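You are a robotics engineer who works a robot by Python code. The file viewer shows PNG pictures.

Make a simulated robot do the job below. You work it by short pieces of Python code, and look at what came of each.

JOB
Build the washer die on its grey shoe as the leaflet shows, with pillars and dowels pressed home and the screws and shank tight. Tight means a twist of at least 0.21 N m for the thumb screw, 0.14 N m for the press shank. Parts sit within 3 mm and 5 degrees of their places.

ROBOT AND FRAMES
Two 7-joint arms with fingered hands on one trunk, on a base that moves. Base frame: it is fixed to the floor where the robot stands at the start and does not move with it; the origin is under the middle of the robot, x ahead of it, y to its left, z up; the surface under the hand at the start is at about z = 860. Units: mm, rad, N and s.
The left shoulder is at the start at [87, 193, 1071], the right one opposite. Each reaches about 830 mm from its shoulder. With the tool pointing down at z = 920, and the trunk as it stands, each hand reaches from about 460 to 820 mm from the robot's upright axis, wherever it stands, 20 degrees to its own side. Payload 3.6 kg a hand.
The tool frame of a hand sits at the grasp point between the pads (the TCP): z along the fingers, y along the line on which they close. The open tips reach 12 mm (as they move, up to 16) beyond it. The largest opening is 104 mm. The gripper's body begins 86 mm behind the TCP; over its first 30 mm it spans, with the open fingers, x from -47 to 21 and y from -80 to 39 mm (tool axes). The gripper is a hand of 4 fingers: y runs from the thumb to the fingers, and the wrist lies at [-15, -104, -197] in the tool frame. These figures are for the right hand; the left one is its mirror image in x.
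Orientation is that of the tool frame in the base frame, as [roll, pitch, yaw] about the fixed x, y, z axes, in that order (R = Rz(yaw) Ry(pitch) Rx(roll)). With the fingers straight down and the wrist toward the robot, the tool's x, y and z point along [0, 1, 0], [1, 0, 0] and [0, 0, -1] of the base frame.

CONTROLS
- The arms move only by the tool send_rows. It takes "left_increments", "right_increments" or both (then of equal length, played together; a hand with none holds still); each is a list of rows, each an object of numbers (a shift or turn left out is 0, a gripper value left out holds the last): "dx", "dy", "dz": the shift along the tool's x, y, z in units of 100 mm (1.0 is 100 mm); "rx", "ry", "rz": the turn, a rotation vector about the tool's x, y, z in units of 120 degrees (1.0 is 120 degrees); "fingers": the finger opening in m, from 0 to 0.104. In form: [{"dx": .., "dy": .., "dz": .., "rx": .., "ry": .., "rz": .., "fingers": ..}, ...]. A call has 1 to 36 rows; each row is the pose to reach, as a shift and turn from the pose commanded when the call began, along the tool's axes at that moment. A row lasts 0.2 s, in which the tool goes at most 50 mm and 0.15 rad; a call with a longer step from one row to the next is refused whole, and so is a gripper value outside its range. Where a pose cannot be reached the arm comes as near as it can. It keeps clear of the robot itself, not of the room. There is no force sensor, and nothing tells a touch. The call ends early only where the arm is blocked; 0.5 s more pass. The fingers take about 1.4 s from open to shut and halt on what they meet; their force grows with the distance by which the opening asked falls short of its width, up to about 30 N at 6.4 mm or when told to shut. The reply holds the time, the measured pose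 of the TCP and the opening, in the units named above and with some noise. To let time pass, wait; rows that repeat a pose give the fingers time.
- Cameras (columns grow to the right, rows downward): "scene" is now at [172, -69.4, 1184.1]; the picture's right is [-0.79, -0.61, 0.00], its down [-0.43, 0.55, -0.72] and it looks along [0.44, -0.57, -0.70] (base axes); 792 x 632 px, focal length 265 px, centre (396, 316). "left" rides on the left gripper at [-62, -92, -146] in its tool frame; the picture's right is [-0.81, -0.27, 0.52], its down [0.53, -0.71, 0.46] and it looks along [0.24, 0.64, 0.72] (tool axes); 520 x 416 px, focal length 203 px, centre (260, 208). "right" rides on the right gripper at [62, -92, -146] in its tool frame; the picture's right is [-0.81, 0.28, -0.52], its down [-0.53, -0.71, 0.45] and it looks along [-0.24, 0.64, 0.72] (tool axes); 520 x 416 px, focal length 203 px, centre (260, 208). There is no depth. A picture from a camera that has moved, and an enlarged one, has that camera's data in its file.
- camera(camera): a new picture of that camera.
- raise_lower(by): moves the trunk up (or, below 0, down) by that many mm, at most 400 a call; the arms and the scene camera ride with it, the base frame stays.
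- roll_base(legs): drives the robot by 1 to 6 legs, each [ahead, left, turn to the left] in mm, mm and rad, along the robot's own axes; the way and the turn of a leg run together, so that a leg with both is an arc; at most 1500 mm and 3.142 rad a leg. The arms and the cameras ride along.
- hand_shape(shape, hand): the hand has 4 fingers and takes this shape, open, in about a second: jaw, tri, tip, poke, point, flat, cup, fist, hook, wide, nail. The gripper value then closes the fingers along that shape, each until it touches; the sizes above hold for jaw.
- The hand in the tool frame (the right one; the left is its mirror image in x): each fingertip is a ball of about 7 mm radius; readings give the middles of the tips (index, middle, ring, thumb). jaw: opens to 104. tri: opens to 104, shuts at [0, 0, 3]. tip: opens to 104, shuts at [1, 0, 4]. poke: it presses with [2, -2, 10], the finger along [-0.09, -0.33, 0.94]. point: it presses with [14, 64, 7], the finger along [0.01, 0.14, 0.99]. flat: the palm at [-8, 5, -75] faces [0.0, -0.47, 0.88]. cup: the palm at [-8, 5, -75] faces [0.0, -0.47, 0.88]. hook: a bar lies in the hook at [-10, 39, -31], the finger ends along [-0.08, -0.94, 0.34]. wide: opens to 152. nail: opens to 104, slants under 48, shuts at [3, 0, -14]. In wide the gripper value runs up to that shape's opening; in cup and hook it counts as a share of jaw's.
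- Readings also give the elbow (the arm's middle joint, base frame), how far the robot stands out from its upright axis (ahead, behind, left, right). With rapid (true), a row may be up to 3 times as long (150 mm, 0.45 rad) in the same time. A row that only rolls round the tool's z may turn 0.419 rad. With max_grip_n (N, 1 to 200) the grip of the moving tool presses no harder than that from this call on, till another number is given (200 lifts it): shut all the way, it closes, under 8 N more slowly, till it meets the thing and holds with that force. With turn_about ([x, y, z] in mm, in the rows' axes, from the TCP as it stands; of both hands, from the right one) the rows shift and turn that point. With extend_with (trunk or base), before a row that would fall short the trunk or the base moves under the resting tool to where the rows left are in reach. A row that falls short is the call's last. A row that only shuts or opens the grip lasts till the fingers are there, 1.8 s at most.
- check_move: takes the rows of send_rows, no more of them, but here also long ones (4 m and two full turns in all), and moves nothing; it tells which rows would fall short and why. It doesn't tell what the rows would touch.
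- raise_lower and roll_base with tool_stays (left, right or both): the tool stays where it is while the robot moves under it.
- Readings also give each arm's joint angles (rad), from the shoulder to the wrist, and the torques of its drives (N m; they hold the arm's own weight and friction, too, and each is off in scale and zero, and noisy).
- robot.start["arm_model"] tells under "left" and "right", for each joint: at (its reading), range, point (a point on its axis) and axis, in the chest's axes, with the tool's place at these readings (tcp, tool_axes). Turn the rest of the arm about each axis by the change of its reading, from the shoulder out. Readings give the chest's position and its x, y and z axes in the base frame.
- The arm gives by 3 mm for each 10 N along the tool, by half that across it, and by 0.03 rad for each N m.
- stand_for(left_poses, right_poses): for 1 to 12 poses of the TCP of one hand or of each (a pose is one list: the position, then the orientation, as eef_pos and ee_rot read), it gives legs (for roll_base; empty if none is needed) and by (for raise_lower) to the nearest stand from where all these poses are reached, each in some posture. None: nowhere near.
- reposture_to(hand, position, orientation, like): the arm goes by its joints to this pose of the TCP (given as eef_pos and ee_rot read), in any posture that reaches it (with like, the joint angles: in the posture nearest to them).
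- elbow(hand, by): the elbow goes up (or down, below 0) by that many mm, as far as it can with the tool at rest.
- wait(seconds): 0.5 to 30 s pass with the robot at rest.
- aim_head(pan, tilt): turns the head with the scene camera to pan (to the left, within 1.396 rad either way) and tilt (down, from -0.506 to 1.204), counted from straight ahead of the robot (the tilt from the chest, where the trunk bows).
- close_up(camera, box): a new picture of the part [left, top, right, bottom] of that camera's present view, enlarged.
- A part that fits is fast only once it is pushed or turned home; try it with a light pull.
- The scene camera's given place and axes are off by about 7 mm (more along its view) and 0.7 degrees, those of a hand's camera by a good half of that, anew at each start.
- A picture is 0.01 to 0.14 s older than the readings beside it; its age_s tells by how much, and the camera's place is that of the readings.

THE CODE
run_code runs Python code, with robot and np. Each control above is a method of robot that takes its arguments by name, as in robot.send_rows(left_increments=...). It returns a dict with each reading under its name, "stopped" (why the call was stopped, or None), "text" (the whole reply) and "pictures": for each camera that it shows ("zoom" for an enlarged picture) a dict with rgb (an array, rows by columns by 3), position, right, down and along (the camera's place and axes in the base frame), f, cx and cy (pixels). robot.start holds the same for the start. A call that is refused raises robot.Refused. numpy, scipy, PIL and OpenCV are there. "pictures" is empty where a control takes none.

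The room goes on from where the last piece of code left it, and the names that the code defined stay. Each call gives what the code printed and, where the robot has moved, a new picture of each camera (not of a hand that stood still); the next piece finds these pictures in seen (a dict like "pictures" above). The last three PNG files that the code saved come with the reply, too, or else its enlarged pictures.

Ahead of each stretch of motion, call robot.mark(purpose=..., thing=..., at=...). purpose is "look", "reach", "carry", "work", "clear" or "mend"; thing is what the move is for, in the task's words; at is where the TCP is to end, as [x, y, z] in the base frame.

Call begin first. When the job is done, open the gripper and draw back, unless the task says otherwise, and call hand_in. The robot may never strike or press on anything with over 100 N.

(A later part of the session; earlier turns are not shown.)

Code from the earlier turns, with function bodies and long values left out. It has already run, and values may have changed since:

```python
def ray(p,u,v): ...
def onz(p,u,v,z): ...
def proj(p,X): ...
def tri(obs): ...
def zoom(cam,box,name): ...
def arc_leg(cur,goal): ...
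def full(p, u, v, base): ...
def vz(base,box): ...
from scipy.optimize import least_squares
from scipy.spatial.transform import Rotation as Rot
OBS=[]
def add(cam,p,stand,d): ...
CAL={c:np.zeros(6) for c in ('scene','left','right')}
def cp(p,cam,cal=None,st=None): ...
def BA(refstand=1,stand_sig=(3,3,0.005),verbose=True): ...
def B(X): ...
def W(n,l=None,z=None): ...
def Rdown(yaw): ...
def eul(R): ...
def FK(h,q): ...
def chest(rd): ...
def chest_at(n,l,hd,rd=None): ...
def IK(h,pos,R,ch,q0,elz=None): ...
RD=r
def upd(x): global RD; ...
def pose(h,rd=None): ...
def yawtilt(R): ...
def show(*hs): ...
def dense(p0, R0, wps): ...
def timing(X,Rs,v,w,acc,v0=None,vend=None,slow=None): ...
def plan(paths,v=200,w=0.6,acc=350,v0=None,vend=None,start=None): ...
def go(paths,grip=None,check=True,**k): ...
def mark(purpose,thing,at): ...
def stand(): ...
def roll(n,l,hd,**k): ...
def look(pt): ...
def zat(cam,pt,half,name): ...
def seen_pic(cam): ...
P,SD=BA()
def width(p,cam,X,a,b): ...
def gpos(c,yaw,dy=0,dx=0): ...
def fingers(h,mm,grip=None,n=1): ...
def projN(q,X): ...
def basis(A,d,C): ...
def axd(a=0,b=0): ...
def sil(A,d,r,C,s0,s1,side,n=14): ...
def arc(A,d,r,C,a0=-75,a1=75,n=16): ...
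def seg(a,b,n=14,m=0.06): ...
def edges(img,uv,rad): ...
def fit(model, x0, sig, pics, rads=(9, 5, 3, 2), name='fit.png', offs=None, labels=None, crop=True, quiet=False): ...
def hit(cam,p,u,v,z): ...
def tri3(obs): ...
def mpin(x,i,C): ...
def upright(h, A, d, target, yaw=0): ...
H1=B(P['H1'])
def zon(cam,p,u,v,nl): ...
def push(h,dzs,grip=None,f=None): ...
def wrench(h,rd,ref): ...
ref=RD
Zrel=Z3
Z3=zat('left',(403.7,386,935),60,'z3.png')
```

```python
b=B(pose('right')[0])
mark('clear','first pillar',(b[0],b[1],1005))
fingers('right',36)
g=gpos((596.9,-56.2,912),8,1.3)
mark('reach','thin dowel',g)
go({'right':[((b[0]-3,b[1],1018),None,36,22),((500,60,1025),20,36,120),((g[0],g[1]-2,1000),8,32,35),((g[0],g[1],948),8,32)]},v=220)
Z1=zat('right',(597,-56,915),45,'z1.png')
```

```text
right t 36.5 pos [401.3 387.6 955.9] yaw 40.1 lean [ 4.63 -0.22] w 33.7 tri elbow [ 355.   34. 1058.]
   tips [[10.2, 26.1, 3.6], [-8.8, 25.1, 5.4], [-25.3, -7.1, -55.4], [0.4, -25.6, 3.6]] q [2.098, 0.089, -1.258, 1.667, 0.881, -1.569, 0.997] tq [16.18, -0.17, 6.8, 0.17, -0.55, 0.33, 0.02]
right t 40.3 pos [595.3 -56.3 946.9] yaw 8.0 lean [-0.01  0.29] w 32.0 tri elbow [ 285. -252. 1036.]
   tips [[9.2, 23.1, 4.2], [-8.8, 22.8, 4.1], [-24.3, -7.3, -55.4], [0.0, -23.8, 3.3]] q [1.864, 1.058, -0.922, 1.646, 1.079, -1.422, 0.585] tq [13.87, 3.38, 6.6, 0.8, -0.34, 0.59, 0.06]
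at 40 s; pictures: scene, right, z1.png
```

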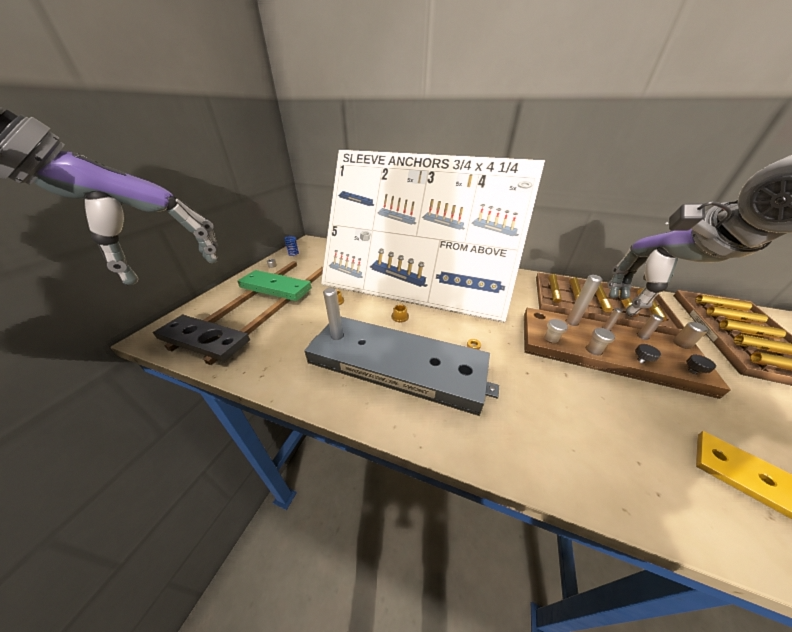

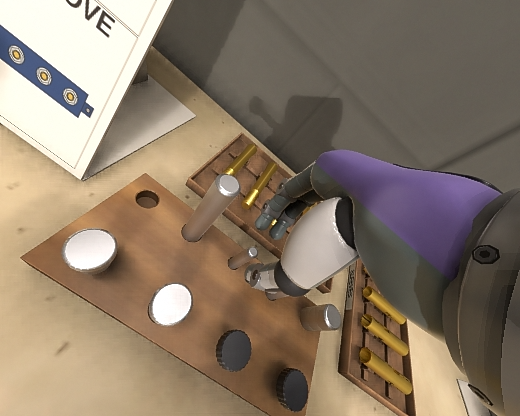

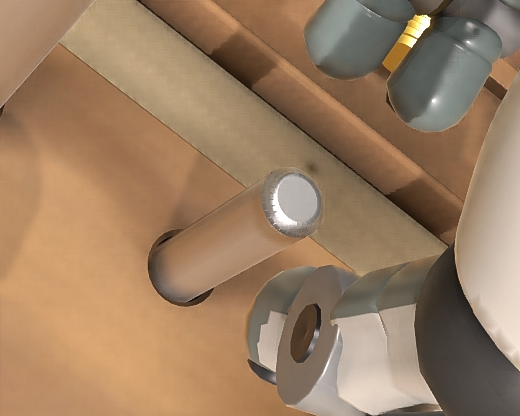

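```python
print(projN(cp(Z1,'right'),[B(P['dow1'])]))
add('right',Z1,2,dict(dow1=(297,201)))
Zt=zoom('right',[55,160,255,320],'z0.png')
Zt2=zoom('right',[195,285,355,413],'z0.png')
d1=B(P['dow1'])
g=gpos((d1[0],d1[1],912),8,1.5)
mark('reach','thin dowel',g)
go({'right':[(g,8,24)]},v=80)
fingers('right',0,grip=8)
b=B(pose('right')[0]);H2=B(P['H2'])
t=gpos((H2[0],H2[1],950),20,1.5)
mark('carry','thin dowel',t)
go({'right':[((b[0],b[1],985),8,None,20),((500,-30,990),12,None,60),((415,230,985),20,None,80),((t[0],t[1]-3,975),20,None,20),((t[0],t[1]-3,t[2]),20)]},v=180,v0=(25,70))
Z1=zat('right',(H2[0],H2[1],905),45,'z1.png')
Z2=zat('scene',(H2[0],H2[1],915),66,'z2.png')
Z3=zat('left',(H2[0],H2[1],915),45,'z3.png')
```

```text
[[294.662 189.157]]
right t 41.5 pos [597.6 -56.6 913.7] yaw 8.1 lean [ 0.15 -0.38] w 22.4 tri elbow [ 279. -259. 1029.]
   tips [[8.0, 19.0, 3.2], [-9.1, 17.9, 3.6], [-24.6, -7.3, -55.8], [0.0, -16.2, 3.3]] q [1.848, 1.084, -0.998, 1.662, 1.065, -1.337, 0.618] tq [13.87, 3.6, 7.01, 0.87, -0.31, 0.51, 0.03]
right t 42.8 pos [597.6 -56.7 914. ] yaw 8.1 lean [ 0.15 -0.38] w 3.2 tri elbow [ 279. -259. 1029.]
   tips [[8.5, 7.8, 4.0], [-8.1, 7.2, 3.9], [-24.6, -7.3, -55.8], [-0.8, -11.8, 2.7]] q [1.848, 1.084, -0.998, 1.662, 1.065, -1.339, 0.616] tq [13.38, 2.9, 6.7, 0.75, -0.34, 0.53, 0.06]
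right t 47.1 pos [401.6 335.3 950. ] yaw 20.2 lean [0.08 0.21] w 1.7 tri elbow [ 363.    5. 1092.]
   tips [[9.8, 6.3, 3.7], [-9.4, 7.2, 4.2], [-25.7, -3.9, -66.6], [-0.1, -10.2, 2.4]] q [2.231, 0.19, -1.389, 1.775, 1.019, -1.667, 1.412] tq [15.95, 0.77, 6.88, -0.56, -0.74, 0.22, -0.03]
at 47 s; pictures: scene, right, z1.png, z2.png, z3.png
```

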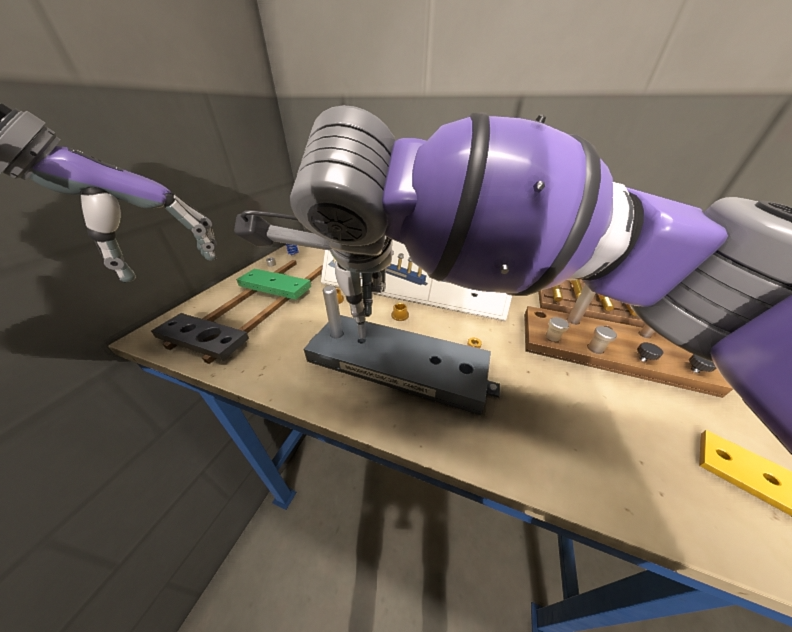

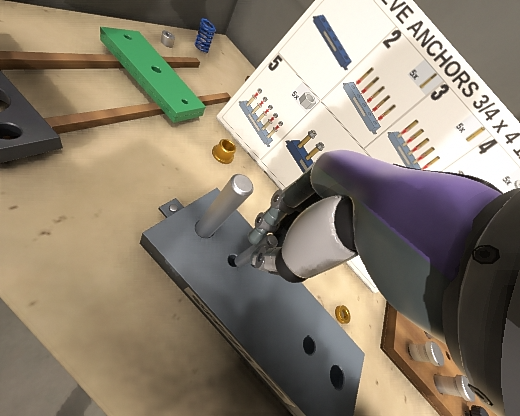

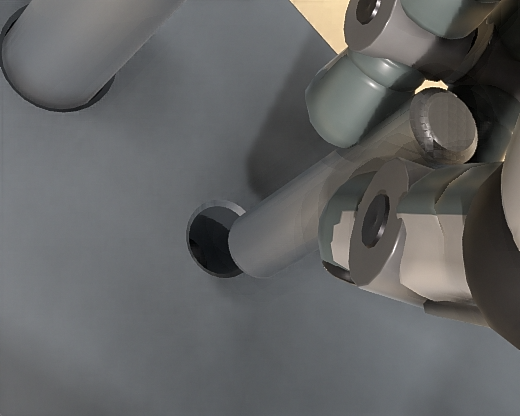

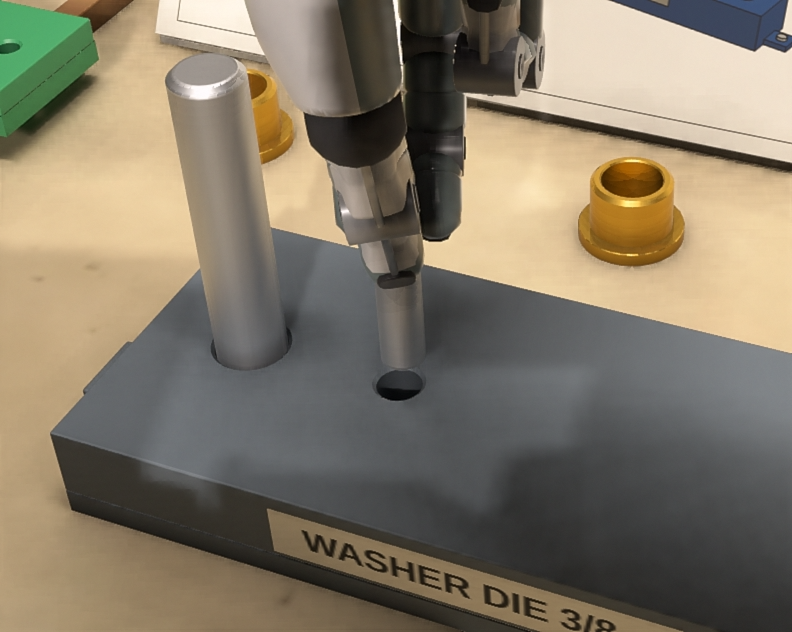

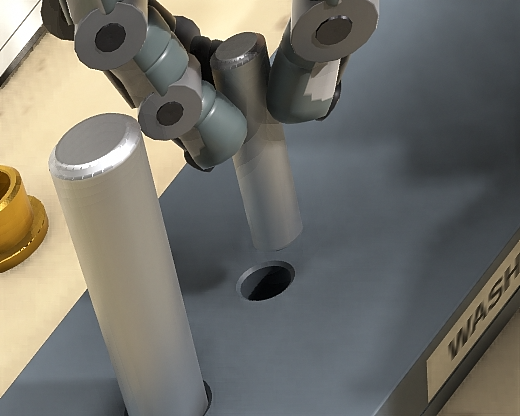

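```python
add('right',Z1,2,dict(H2=(222,238.5)))
add('scene',Z2,2,dict(H2=(399.5,383),P1top=(206,73),sFL=(50,434),bush2=(632,178)))
add('left',Z3,2,dict(H2=(266,281),P1top=(96,143)))
add('left',Zrel,2,dict(P1top=(225,96),H2=(356,201),sBL=(127,328),sFL=(360,402)))
P,SD=BA(verbose=False);print(CAL)
for n in ['H1','H2','H3','H4','P1top','dow1','dow2','pil2']: print(n,np.round(B(P[n]),1))
H1,H2,H3,H4=[B(P[n]) for n in ('H1','H2','H3','H4')]
def offs(pics,X,uvs): 
    o=[np.array(uv)-projN(cp(p,c),[X])[0] for (c,p),uv in zip(pics,uvs)];print('offs',np.round(o,1).tolist());return o
pics=[('right',Z1),('scene',Z2),('left',Z3)]
of=offs(pics,H2,[(222,238.5),(399.5,383),(266,281)])
A0=tri3([('right',Z1,257,244),('scene',Z2,403,355),('left',Z3,277,233)])
T0=tri3([('right',Z1,449,123),('left',Z3,238,47)])
def mpin(x,i,C):
    A=x[:3];d=axd(x[3],x[4]);s1=S1s[i]
    return [sil(A,d,x[5],C,2,s1[0],1),sil(A,d,x[5],C,2,s1[1],-1),arc(A,d,x[5],C)]
S1s=[(20,20),(24,24),(30,30)]
d0=(T0-A0)/(T0-A0)[2];print(d0)
x=fit(mpin,[*A0,d0[0],d0[1],6],[3,3,3,.02,.02,.3],pics,rads=(7,5,3,2),offs=of)
```

```text
{'scene': array([ 3.782,  6.142,  0.782, -0.006,  0.01 , -0.002]), 'left': array([-0.088, -0.99 ,  5.044, -0.003, -0.007,  0.   ]), 'right': array([-5.194,  0.566,  3.19 , -0.006,  0.005, -0.002])}
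H1 [403.4 386.4 889.6]
H2 [403.4 340.4 889.6]
H3 [403.2 216.2 889.9]
H4 [403.  170.1 889.8]
P1top [404.6 387.2 978. ]
dow1 [597.3 -56.9 925.6]
dow2 [ 597.  -112.7  925.8]
pil2 [596.1  -0.8 978. ]
offs [[-0.8, 4.0], [1.1, 0.4], [-5.8, 6.7]]
tri [401.5 336.9 901.8] [[0.9, -6.7], [0.8, 1.5], [3.5, -0.9]]
tri [406.  335.6 957.8] [[-0.1, 0.1], [-0.1, -0.1]]
[ 0.08  -0.022  1.   ]
fit [400.396 336.573 903.177   0.06    0.012   5.954] sd [0.111 0.066 0.177 0.007 0.006 0.035] med px 0.41
at 47 s; pictures: fit.png
```

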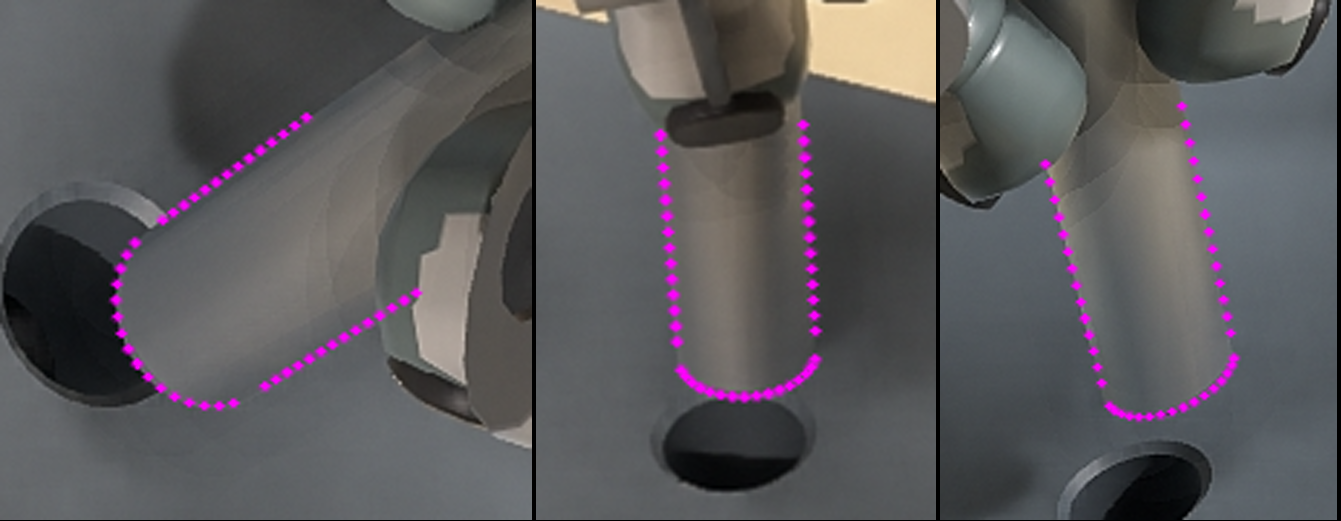

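```python
HELD={}
def hold(h,A,d):
    p,R=pose(h);HELD[h]=(R.T@(W(A)-p),R.T@W(d));print('in tool',np.round(HELD[h][0],1),np.round(HELD[h][1],3))
def held(h):
    p,R=pose(h);return B(p+R@HELD[h][0]),B(R@HELD[h][1])
def place(h,target,yaw=0):
    A,d=held(h);return upright(h,A,d,target,yaw)
hold('right',x[:3],axd(0.063,0.005))
t,Rt=place('right',(H2[0],H2[1],895))
mark('carry','thin dowel',t-[0,0,25])
go({'right':[(t,Rt)]},v=40,w=0.2)
print(held('right'))
t,Rt=place('right',(H2[0],H2[1],893));ref=RD
go({'right':[(t,Rt,None,0),(t-[0,0,20],Rt)]},v=40,w=0.2)
print(held('right'),wrench('right',RD,ref))
Z3=zat('left',(H2[0],H2[1],905),45,'z3.png')
```

```text
in tool [ 1.4 -0.8 46.8] [-0.014  0.063 -0.998]
right t 47.9 pos [402.9 339.  942.1] yaw 20.3 lean [3.45 0.67] w 1.7 tri elbow [ 362.    5. 1088.]
   tips [[9.8, 6.3, 3.7], [-9.4, 7.2, 4.2], [-25.7, -3.9, -66.6], [-0.1, -10.2, 2.4]] q [2.222, 0.183, -1.422, 1.81, 0.948, -1.663, 1.45] tq [15.79, 0.37, 6.82, -1.18, -0.8, 0.06, 0.06]
(array([404.458, 340.667, 895.301]), array([ 0.004, -0.003,  1.   ]))
right t 49.2 pos [400.6 339.7 921.3] yaw 20.4 lean [4.12 0.67] w 1.8 tri elbow [ 364.    5. 1078.]
   tips [[8.9, 6.2, 4.0], [-8.8, 6.6, 2.2], [-25.7, -3.9, -66.6], [-0.1, -10.2, 2.4]] q [2.187, 0.185, -1.452, 1.829, 0.899, -1.653, 1.473] tq [13.19, -0.1, 4.99, -0.43, -0.13, -0.19, -0.01]
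(array([402.741, 341.311, 874.523]), array([-0.008, -0.003,  1.   ])) (array([-2.5, -1.4, -5.1]), array([ 0.12, -0.4 , -0.05]))
at 49 s; pictures: scene, right, z3.png
```

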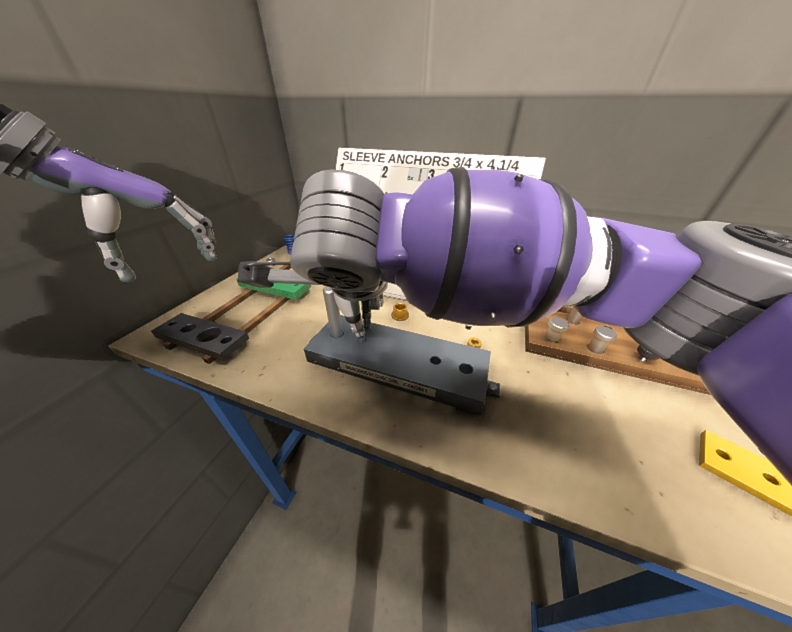

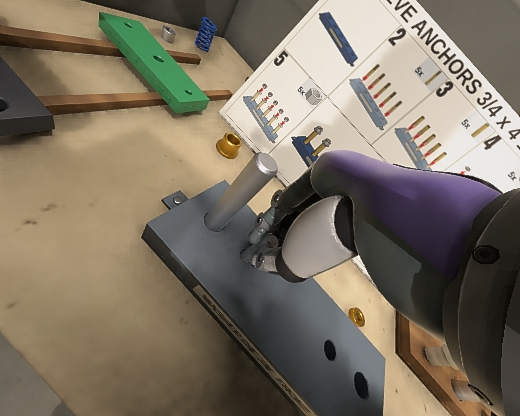

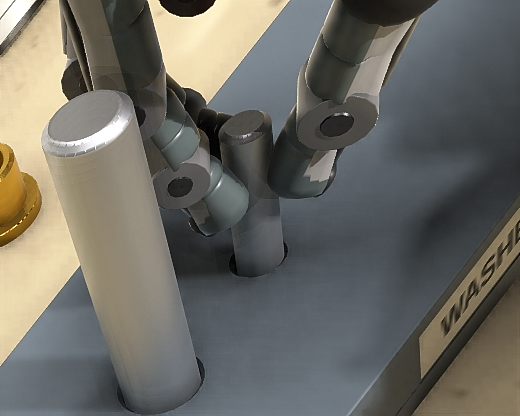

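```python
print(zon('left',Z3,245,125,H2),projN(cp(Z3,'left'),[B(P['P1top']),H2]))
mark('work','thin dowel',B(pose('right')[0])-[0,0,7])
push('right',[-3,-7,-11,-14],grip=20,f=0)
print(wrench('right',RD,ref))
Z3=zat('left',(H2[0],H2[1],905),45,'z3.png')
```

```text
(np.float64(932.5), array([-0.2, -0.1])) [[ 87.904 117.147]
 [265.01  250.969]]
asked -14 went [ 0.3 -0.3 -8.2]
right t 50.2 pos [400.9 339.4 913.1] yaw 20.3 lean [4.58 0.9 ] w 1.9 tri elbow [ 364.    6. 1071.]
   tips [[10.1, 8.5, 4.2], [-8.6, 4.4, 3.3], [-25.2, -4.7, -65.5], [2.8, -6.4, 2.1]] q [2.168, 0.187, -1.468, 1.836, 0.869, -1.646, 1.484] tq [9.64, 0.09, 2.52, -0.22, 0.72, 0.17, -0.03]
(array([ -2.3,  -1.4, -13.1]), array([ 0.55, -0.36,  0.24]))
at 50 s; pictures: scene, right, z3.png
```

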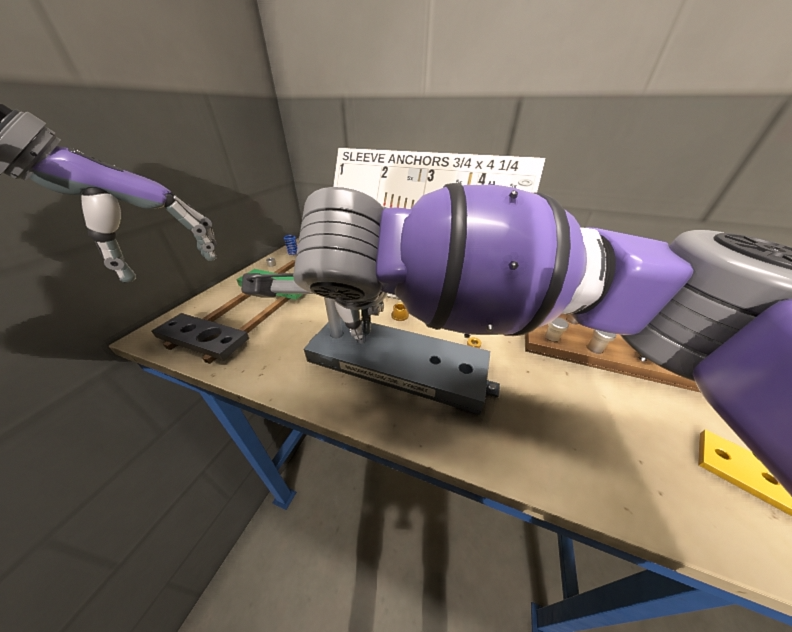

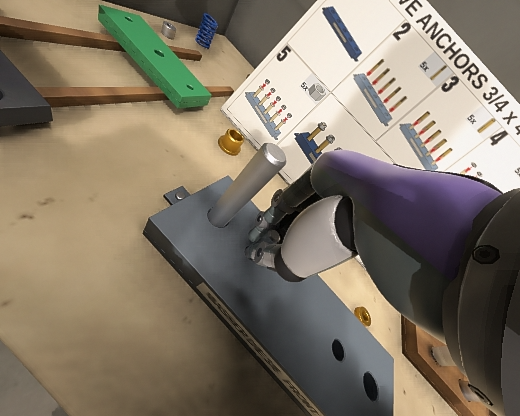

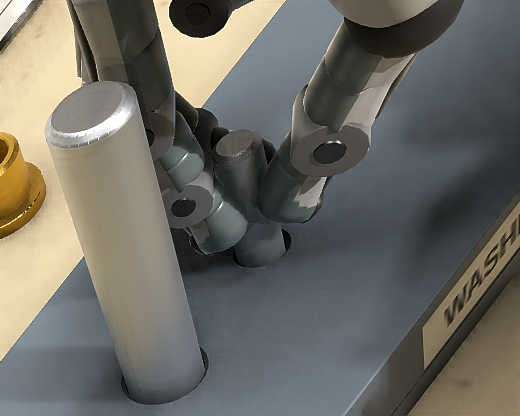

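```python
def topz(cam,p,uv,nl,refX,refuv):
    o=np.array(refuv)-projN(cp(p,cam),[refX])[0];return zon(cam,p,uv[0]-o[0],uv[1]-o[1],nl)
P1top=B(P['P1top'])
print(topz('left',Z3,(238,142),H2,P1top,(90,109)))
push('right',[-3,-6])
print(wrench('right',RD,ref))
Z1=zat('left',(H2[0],H2[1],905),45,'z1.png')
```

```text
(np.float64(925.5), array([2.1, 1.7]))
asked -6 went [ 0.1  0.  -0.5]
right t 50.8 pos [401.  339.4 912.6] yaw 20.2 lean [4.89 1.06] w 2.5 tri elbow [ 360.    6. 1074.]
   tips [[10.1, 8.5, 4.2], [-8.5, 4.8, 2.4], [-25.2, -4.7, -65.5], [2.8, -6.4, 2.1]] q [2.164, 0.187, -1.468, 1.84, 0.862, -1.644, 1.485] tq [5.63, -0.05, -0.58, -0.58, 1.68, 0.23, -0.05]
(array([ -1.3,   0.1, -22.4]), array([ 0.53, -0.27,  0.23]))
at 51 s; pictures: scene, z1.png
```

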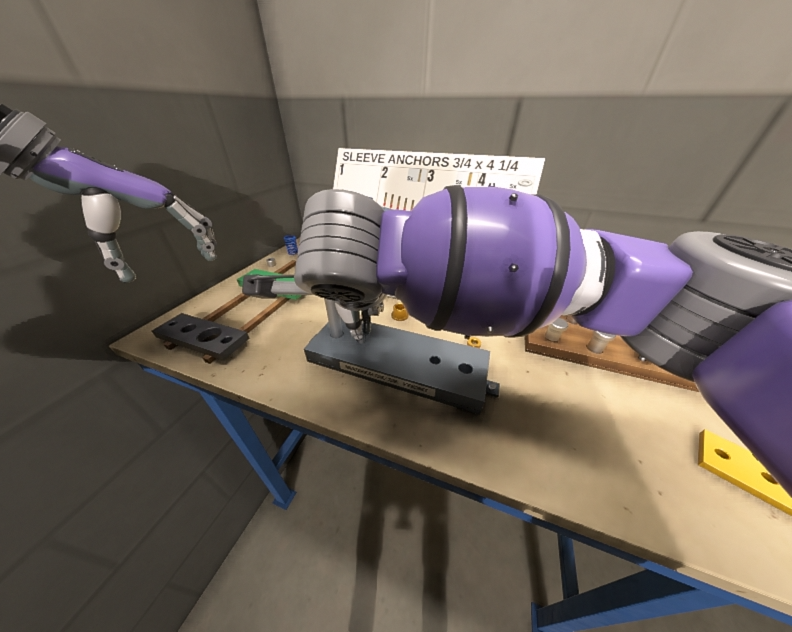

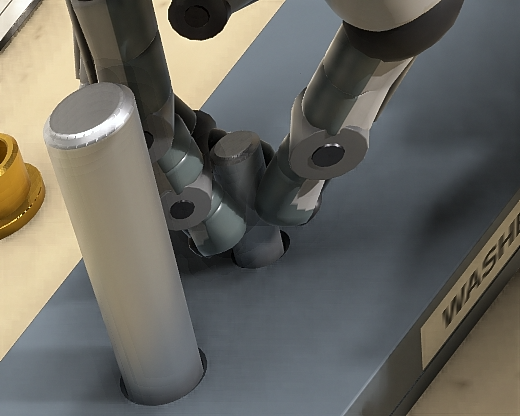

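```python
push('right',[4,9,13,16,18],grip=11,f=0)
print(wrench('right',RD,ref))
Z1=zat('left',(H2[0],H2[1],905),45,'z1.png')
```

```text
asked 18 went [-0.1 -0.5  2. ]
right t 52.1 pos [400.9 339.  914.6] yaw 20.3 lean [3.93 0.35] w 1.1 tri elbow [ 361.    6. 1073.]
   tips [[10.1, 8.5, 4.2], [-9.7, 4.8, 3.0], [-25.2, -4.7, -65.5], [2.0, -7.4, 2.0]] q [2.178, 0.187, -1.468, 1.833, 0.892, -1.646, 1.482] tq [18.67, 0.52, 8.66, -1.13, -1.31, -0.25, 0.0]
(array([-0.6, -1.2,  6.4]), array([-0.22, -0.  , -0.08]))
at 52 s; pictures: scene, z1.png
```

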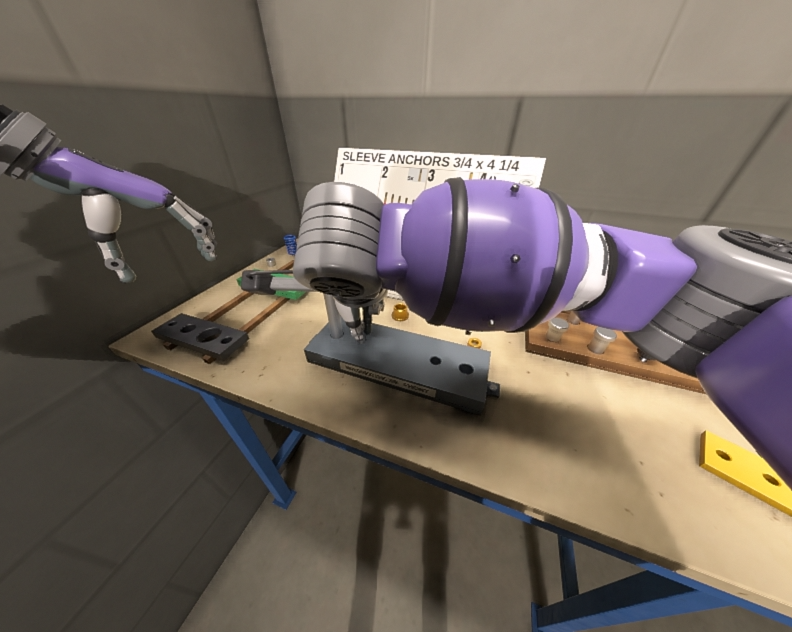

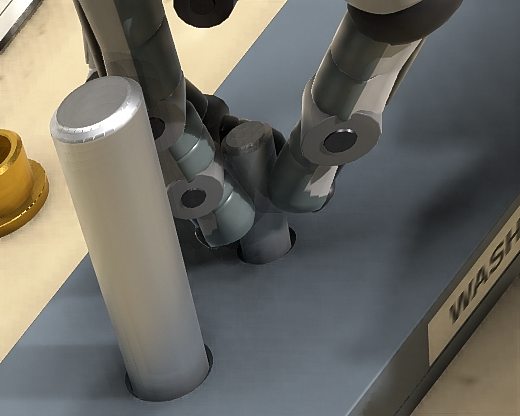

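```python
b=B(pose('right')[0])
mark('clear','thin dowel',(b[0],b[1],960))
fingers('right',26)
d2=B(P['dow2'])
g=gpos((d2[0],d2[1],912),5,1.5)
mark('reach','thick dowel',g)
go({'right':[((b[0],b[1],965),20,26,20),((480,-40,975),10,30,100),((g[0],g[1],970),5,32,25),((g[0],g[1],945),5,32)]},v=220)
Z1=zat('right',(d2[0],d2[1],915),45,'z1.png')
Z2=zat('scene',(H2[0],H2[1]+10,925),66,'z2.png')
Z3=zat('left',(H2[0],H2[1]+10,925),50,'z3.png')
```

```text
right t 53.6 pos [402.1 338.7 917.3] yaw 20.3 lean [4.09 0.41] w 27.7 tri elbow [ 362.    7. 1075.]
   tips [[8.8, 20.4, 4.0], [-8.4, 20.1, 3.4], [-24.9, -7.1, -56.0], [1.2, -20.9, 2.9]] q [2.182, 0.187, -1.466, 1.833, 0.894, -1.648, 1.478] tq [15.46, 0.29, 6.95, -0.57, -0.69, 0.03, 0.01]
right t 57.2 pos [ 593.  -113.8  943.6] yaw 4.7 lean [-0.23 -0.36] w 32.6 tri elbow [ 252. -285. 1065.]
   tips [[8.8, 23.2, 3.9], [-8.5, 22.4, 4.5], [-25.1, -6.9, -54.8], [0.0, -23.9, 3.2]] q [2.037, 1.213, -1.185, 1.63, 1.19, -1.297, 0.579] tq [12.45, 1.93, 7.03, 0.32, -0.38, 0.6, 0.07]
at 57 s; pictures: scene, right, z1.png, z2.png, z3.png
```

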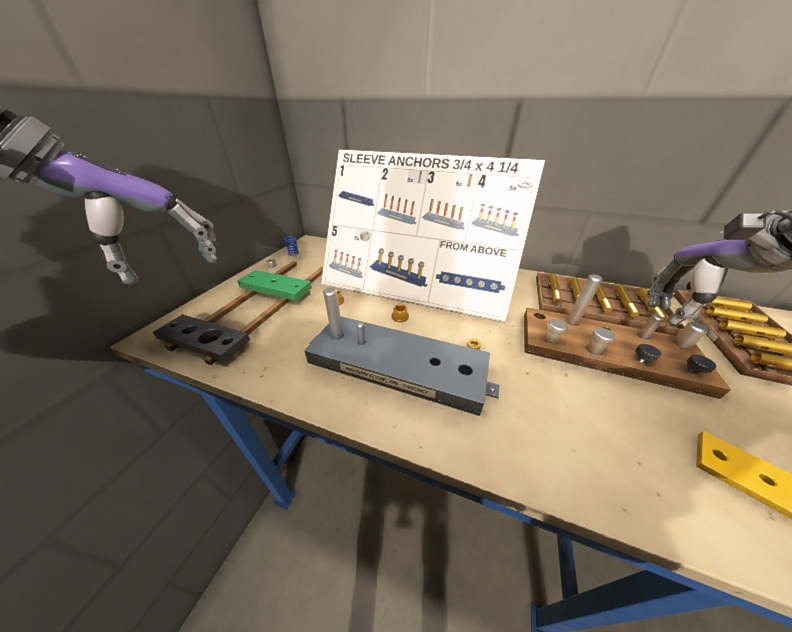

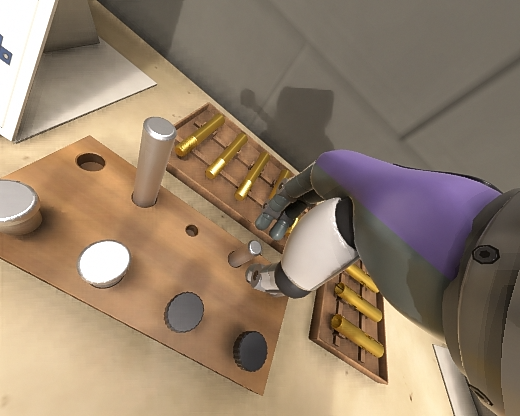

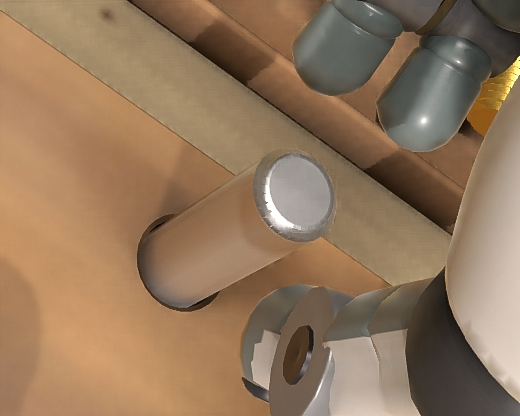

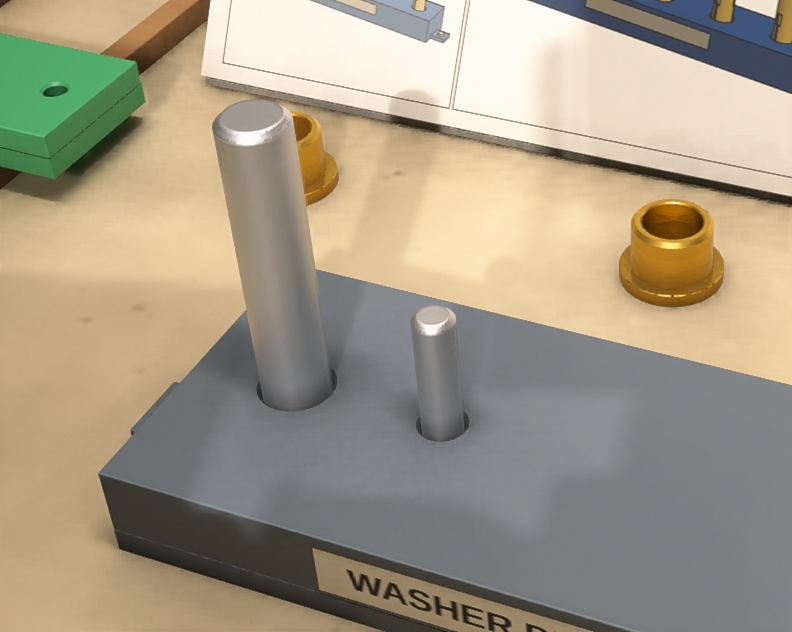

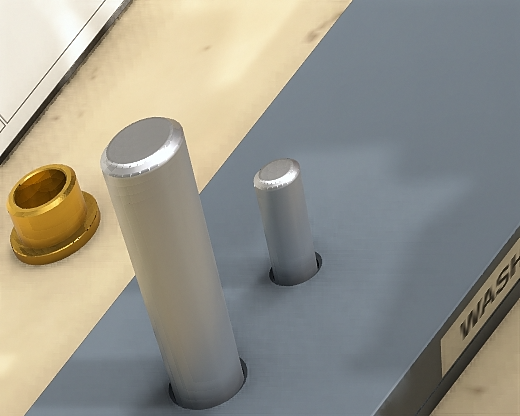

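```python
from scipy.sparse import lil_matrix
print(projN(cp(Z1,'right'),[d2]))
add('right',Z1,2,dict(dow2=(299,193)))
add('scene',Z2,2,dict(P1top=(252,117),D1top=(434,315),sFL=(99,474),H1=(297,386),H2=(442.5,424.5),bush2=(671,220),g3=(55,90)))
add('left',Z3,2,dict(P1top=(141,142),D1top=(276,170),H2=(295.5,268),H1=(207.5,381),bush1=(43,189)))
def BA(verbose=True):
    names=sorted({o[3] for o in OBS});names=[n for n in names if len({(o[0],tuple(o[1]['position'])) for o in OBS if o[3]==n})>=2]
    obs=[o for o in OBS if o[3] in names]
    X0=[P[n] if n in P else tri([(cp(o[1],o[0]),o[4],o[5]) for o in obs if o[3]==n])[0] for n in names]
    cams=['scene','left','right'];sig=np.array([5,5,8,.01,.01,.01]+[3,3,4,.006,.006,.006]*2)
    keys=sorted({(o[0],tuple(o[1]['position'])) for o in obs});ki={k:i for i,k in enumerate(keys)};idx={n:i for i,n in enumerate(names)}
    ks=np.concatenate([[.25]*3+[.001]*3 if k[0]=='scene' else [.4]*3+[.002]*3 for k in keys])
    ci=np.array([cams.index(o[0]) for o in obs]);kk=np.array([ki[(o[0],tuple(o[1]['position']))] for o in obs]);pi=np.array([idx[o[3]] for o in obs])
    qs=[cp(o[1],o[0],np.zeros(6)) for o in obs]
    M=np.array([[q['right'],q['down'],q['along']] for q in qs]);C=np.array([q['position'] for q in qs]);f=np.array([q['f'] for q in qs])
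    uv=np.array([[o[4]-o[1]['cx'],o[5]-o[1]['cy']] for o in obs]);s_=np.hypot(0.9,f*0.0005)[:,None]
    n1=18+6*len(keys)
    def res(x):
        c=x[:18].reshape(3,6)[ci]+x[18:n1].reshape(-1,6)[kk]
        d=np.einsum('nij,nj->ni',M,x[n1:].reshape(-1,3)[pi]-C)-c[:,:3];d=Rot.from_rotvec(c[:,3:]).inv().apply(d)
        return np.r_[((d[:,:2]/d[:,2:]*f[:,None]-uv)/s_).ravel(),x[:18]/sig,x[18:n1]/ks]
    x0=np.concatenate([CAL[c] for c in cams]+[np.zeros(6*len(keys))]+X0)
    s=least_squares(res,x0,loss='soft_l1',x_scale=np.r_[sig,ks,np.ones(3*len(names))],max_nfev=25)
    sd=np.sqrt(np.diag(np.linalg.pinv(s.jac.T@s.jac)))
    for i,c in enumerate(cams):
        CAL[c]=s.x[6*i:6*i+6];print(c,np.round(CAL[c]*[1,1,1,1e3,1e3,1e3],1),'sd',np.round(sd[6*i:6*i+6]*[1,1,1,1e3,1e3,1e3],1))
    e=s.fun[:2*len(obs)].reshape(-1,2);print('rms',np.sqrt((e**2).mean()),[(o[0],o[3],np.round(b,1).tolist()) for o,b in zip(obs,e) if np.abs(b).max()>2.5])
    if verbose: print(np.round(np.std(s.x[18:n1].reshape(-1,6)/ks.reshape(-1,6),axis=0),2))
    return {n:s.x[n1+3*i:n1+3*i+3] for n,i in idx.items()},{n:sd[n1+3*i:n1+3*i+3] for n,i in idx.items()}
P,SD=BA()
for n in ['H1','H2','H3','H4','P1top','D1top','dow2','pil2','sFRb','ring','k1','k4']: print(n,np.round(B(P[n]),1),np.round(SD[n],1))
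H1,H2,H3,H4=[B(P[n]) for n in ('H1','H2','H3','H4')]
```

```text
[[294.513 188.223]]
scene [ 4.   5.7  0.1 -4.7 10.7 -1.3] sd [0.7 1.  0.9 1.7 1.2 0.9]
left [-0.3 -1.8  4.3 -2.8 -7.1  0. ] sd [1.2 1.  1.2 2.3 2.5 1.6]
right [-4.3  0.3  2.6 -4.6  3.9 -3.3] sd [1.  1.1 1.2 2.  2.5 1.7]
rms 2.302731839814789 [('scene', 'bush1', [34.8, -0.3]), ('scene', 'bush1', [-0.3, -36.2]), ('left', 'bush1', [1.3, 18.8])]
[0.32 0.46 0.25 0.66 0.57 0.22]
H1 [403.4 385.8 890.9] [0.7 0.7 1.6]
H2 [403.4 339.8 891.1] [0.7 0.7 1.6]
H3 [403.2 215.8 891.1] [0.7 0.7 1.6]
H4 [403.1 169.8 891. ] [0.7 0.7 1.6]
P1top [403.6 385.7 980.6] [0.8 0.7 1.5]
D1top [404.3 339.8 929. ] [0.8 0.7 1.6]
dow2 [ 597.2 -113.2  926.8] [0.8 1.  1.7]
pil2 [596.5  -1.2 979.1] [0.8 1.  1.7]
sFRb [353.3 137.9 861.9] [0.7 0.7 1.6]
ring [491.6 163.3 869.6] [0.8 0.9 1.7]
k1 [329.3 675.8 888.4] [1.1 0.9 1.8]
k4 [328.9 550.9 889. ] [0.9 0.8 1.7]
at 57 s; pictures: none, as the robot has not moved
```

```python
OBS[:]=[(o[:3]+('bush2',)+o[4:]) if (o[0]=='left' and o[3]=='bush1') else o for o in OBS]
P,SD=BA(False);H1,H2,H3,H4=[B(P[n]) for n in ('H1','H2','H3','H4')];d2=B(P['dow2']);print(d2,H3,B(P['bush1']),B(P['bush2']))
g=gpos((d2[0],d2[1],913),5,0.5)
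mark('reach','thick dowel',g)
go({'right':[(g,5,28)]},v=80)
fingers('right',0,grip=9)
b=B(pose('right')[0])
t=gpos((H3[0],H3[1],951),20,0)
mark('carry','thick dowel',t)
go({'right':[((b[0],b[1],985),5,None,20),((490,-70,990),10,None,60),((t[0]+5,t[1]-50,980),20,None,45),(t,20)]},v=180,v0=(25,70))
Z1=zat('right',(H3[0],H3[1],905),45,'z1.png')
Z2=zat('scene',(H3[0],H3[1],915),66,'z2.png')
Z3=zat('left',(H3[0],H3[1],915),43,'z3.png')
```

```text
scene [ 4.   5.7  0.1 -5.  10.9 -1.3] sd [0.7 1.  0.9 1.7 1.2 0.9]
left [ 0.2 -1.4  4.1 -1.4 -8.5  0.2] sd [1.2 1.  1.1 2.3 2.5 1.6]
right [-4.2  0.4  2.7 -4.7  3.8 -3.3] sd [1.  1.1 1.2 2.  2.5 1.7]
rms 0.5970192333200576 [('left', 'bush2', [-3.2, -0.9])]
[ 597.171 -113.334  926.677] [403.197 215.753 891.032] [526.529 463.498 886.321] [525.881 314.944 884.262]
right t 58.2 pos [ 598.  -111.3  914.9] yaw 5.1 lean [0.12 0.3 ] w 26.6 tri elbow [ 250. -286. 1062.]
   tips [[9.4, 20.3, 4.0], [-9.5, 21.2, 3.8], [-25.1, -6.9, -54.8], [-0.6, -20.3, 3.1]] q [2.044, 1.229, -1.279, 1.63, 1.192, -1.196, 0.597] tq [12.33, 1.95, 7.2, 0.03, -0.35, 0.61, 0.06]
right t 59.5 pos [ 598.  -111.1  914.9] yaw 5.2 lean [0.12 0.3 ] w 6.3 tri elbow [ 250. -286. 1062.]
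   tips [[8.4, 8.8, 4.8], [-8.5, 10.7, 3.8], [-24.9, -6.7, -57.4], [-0.7, -12.7, 3.4]] q [2.044, 1.229, -1.279, 1.63, 1.192, -1.194, 0.597] tq [12.59, 1.69, 7.17, 0.03, -0.24, 0.41, 0.01]
right t 63.4 pos [402.9 215.  950.8] yaw 19.7 lean [-0.47  0.2 ] w 6.9 tri elbow [ 356. -114. 1086.]
   tips [[9.9, 7.8, 4.2], [-8.5, 10.7, 3.8], [-25.2, -4.8, -65.4], [-0.2, -11.6, 2.3]] q [2.189, 0.571, -1.319, 2.133, 1.084, -1.688, 1.384] tq [14.41, 0.63, 6.89, -0.97, -0.74, 0.25, -0.01]
at 63 s; pictures: scene, right, z1.png, z2.png, z3.png
```

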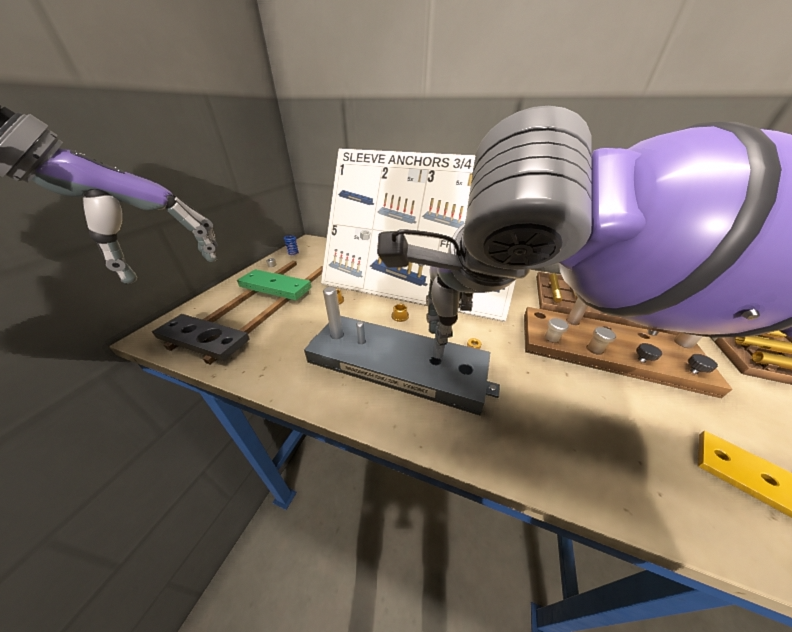

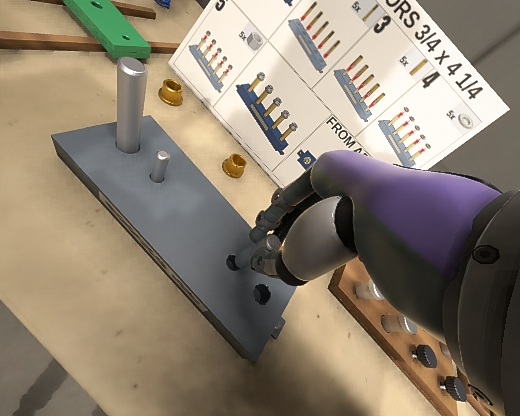

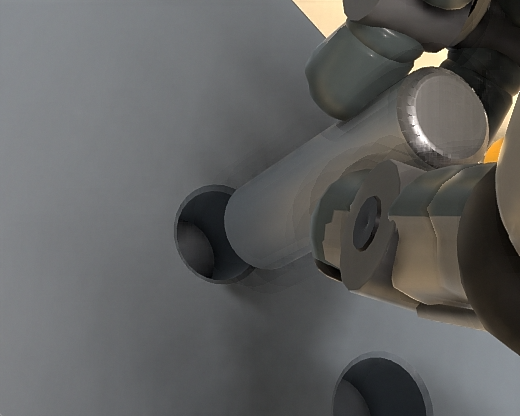

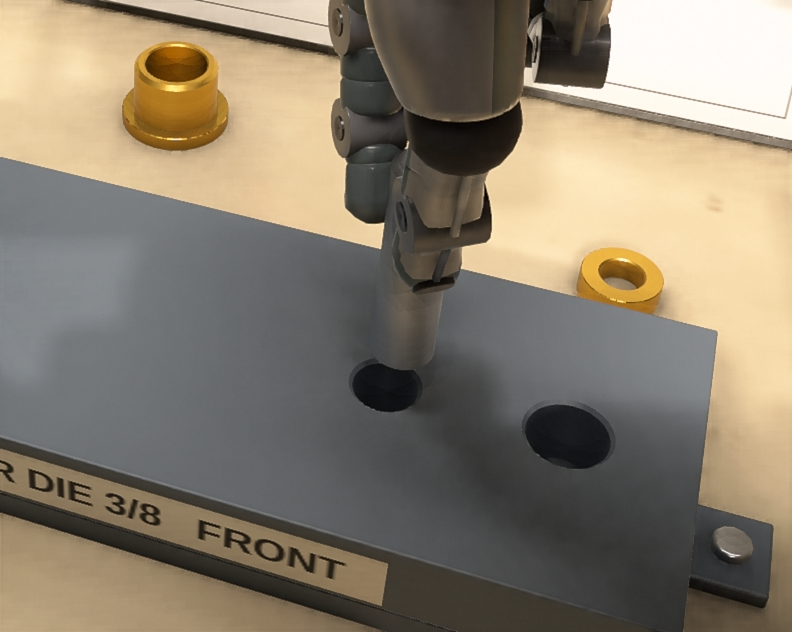

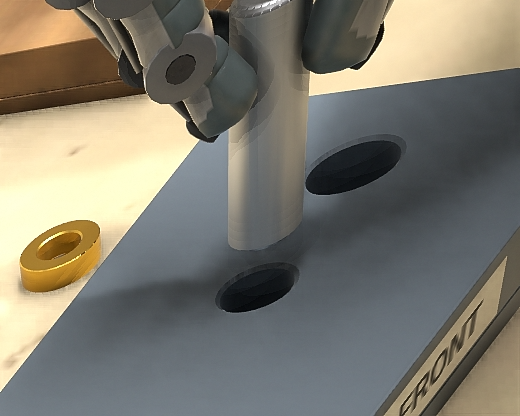

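```python
pics=[('right',Z1),('scene',Z2),('left',Z3)]
of=offs(pics,H3,[(216,234),(386,384),(257.5,287)])
add('right',Z1,2,dict(H3=(216,234)));add('scene',Z2,2,dict(H3=(386,384),H4=(569,434),ring=(621,272),sBR=(717,331),bush2=(176,63)));add('left',Z3,2,dict(H3=(257.5,287),H4=(355,164),ring=(60,245)))
A0=tri3([('right',Z1,264,222),('scene',Z2,404,347),('left',Z3,266,230)])
S1s=[(20,20),(18,18),(30,30)]
x=fit(mpin,[*A0,0.05,0.03,8],[3,3,3,.05,.05,.3],pics,rads=(9,7,5,3,2),offs=of)
print(projN(cp(Z1,'right'),[x[:3]+axd(x[3],x[4])*58])+of[0],(450,114))
```

```text
offs [[-12.0, 6.9], [1.3, -0.2], [0.2, -5.2]]
tri [402.3 212.9 906.2] [[7.4, -1.6], [-3.1, 0.5], [2.8, 1.5]]
fit [403.686 212.356 905.523  -0.017   0.039   7.945] sd [0.092 0.088 0.11  0.007 0.01  0.037] med px 0.34
[[433.656 112.148]] (450, 114)
at 63 s; pictures: fit.png
```

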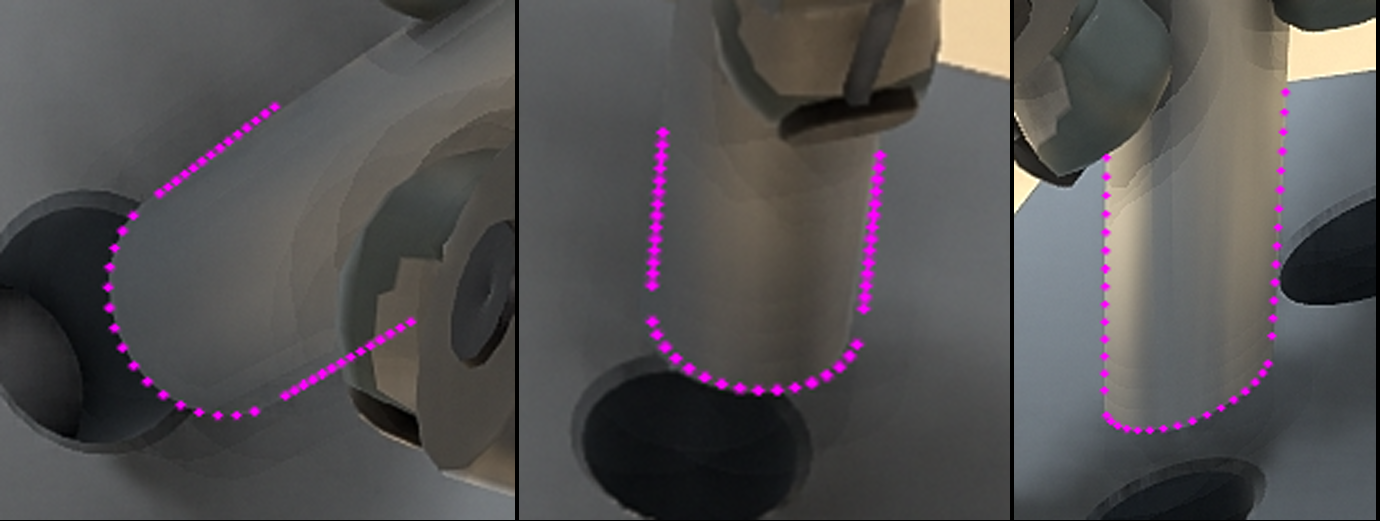

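```python
h='right'
p,R=pose(h);pf,Rf,_,_=FK(h,RD[h+'_joint angles']);c,Rc=chest(RD)
print('meas',B(p),yawtilt(R));print('FK',B(Rc@pf+c),yawtilt(Rc@Rf))
def tipsat(h,row):
    o=robot.check_move(**{h+'_increments':[row]})
    k=[k for k in o if 'fingertips' in k];return (np.array(o[k[0]]) if k else None),o['text']
t0,_=tipsat(h,dict(dx=0))
print(B(t0),B(p+np.array(RD[h+'_fingertips'])@R.T))
for row in [dict(dx=-3),dict(dz=-2),dict(dy=3),dict(dx=10)]:
    t,tx=tipsat(h,row);print(row,None if t is None else B((t-t0).mean(0)),tx[:200])
```

```text
meas [402.93  215.024 950.8  ] (np.float64(19.72368417414719), array([-0.472,  0.196]))
FK [403.832 215.261 952.776] (np.float64(19.850359513407728), array([-0.318,  0.288]))
[[ 407.669  226.889  946.   ]
 [ 416.201  211.008  946.   ]
 [ 406.263  190.242 1016.   ]
 [ 391.613  211.651  947.   ]] [[ 406.897  226.99   946.608]
 [ 415.839  210.646  946.879]
 [ 407.454  189.458 1016.078]
 [ 392.059  210.929  948.575]]
{'dx': -3} [ 102.222 -282.278    0.   ] every row is in reach
right fingertips at the last pose, as now bent (base frame): [[191.0, -476.0, 946.0], [181.0, -491.0, 946.0], [158.0, -492.0, 1016.0], [170.0, -469.0, 947.0]]
{'dz': -2} [  0.559  -0.015 200.   ] every row is in reach
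right fingertips at the last pose, as now bent (base frame): [[393.0, -254.0, 1146.0], [382.0, -268.0, 1146.0], [359.0, -270.0, 1216.0], [371.0, -246.0, 1147.0]]
{'dy': 3} [282.278 102.222   0.   ] right hand would fall short: row 1 (row 1: the arm is stretched; short by 26.0 mm and 0.0 rad; no clear posture reaches the last pose from here; it does with the base 100.0 mm ahead and 0.0 to the lef
{'dx': 10} [-339.328  940.739    1.   ] right hand would fall short: row 1 (row 1: the arm would meet the robot's body; short by 708.0 mm and 0.0 rad; no clear posture reaches the last pose from here; with extend_with the robot looks for a
at 63 s; pictures: scene
```

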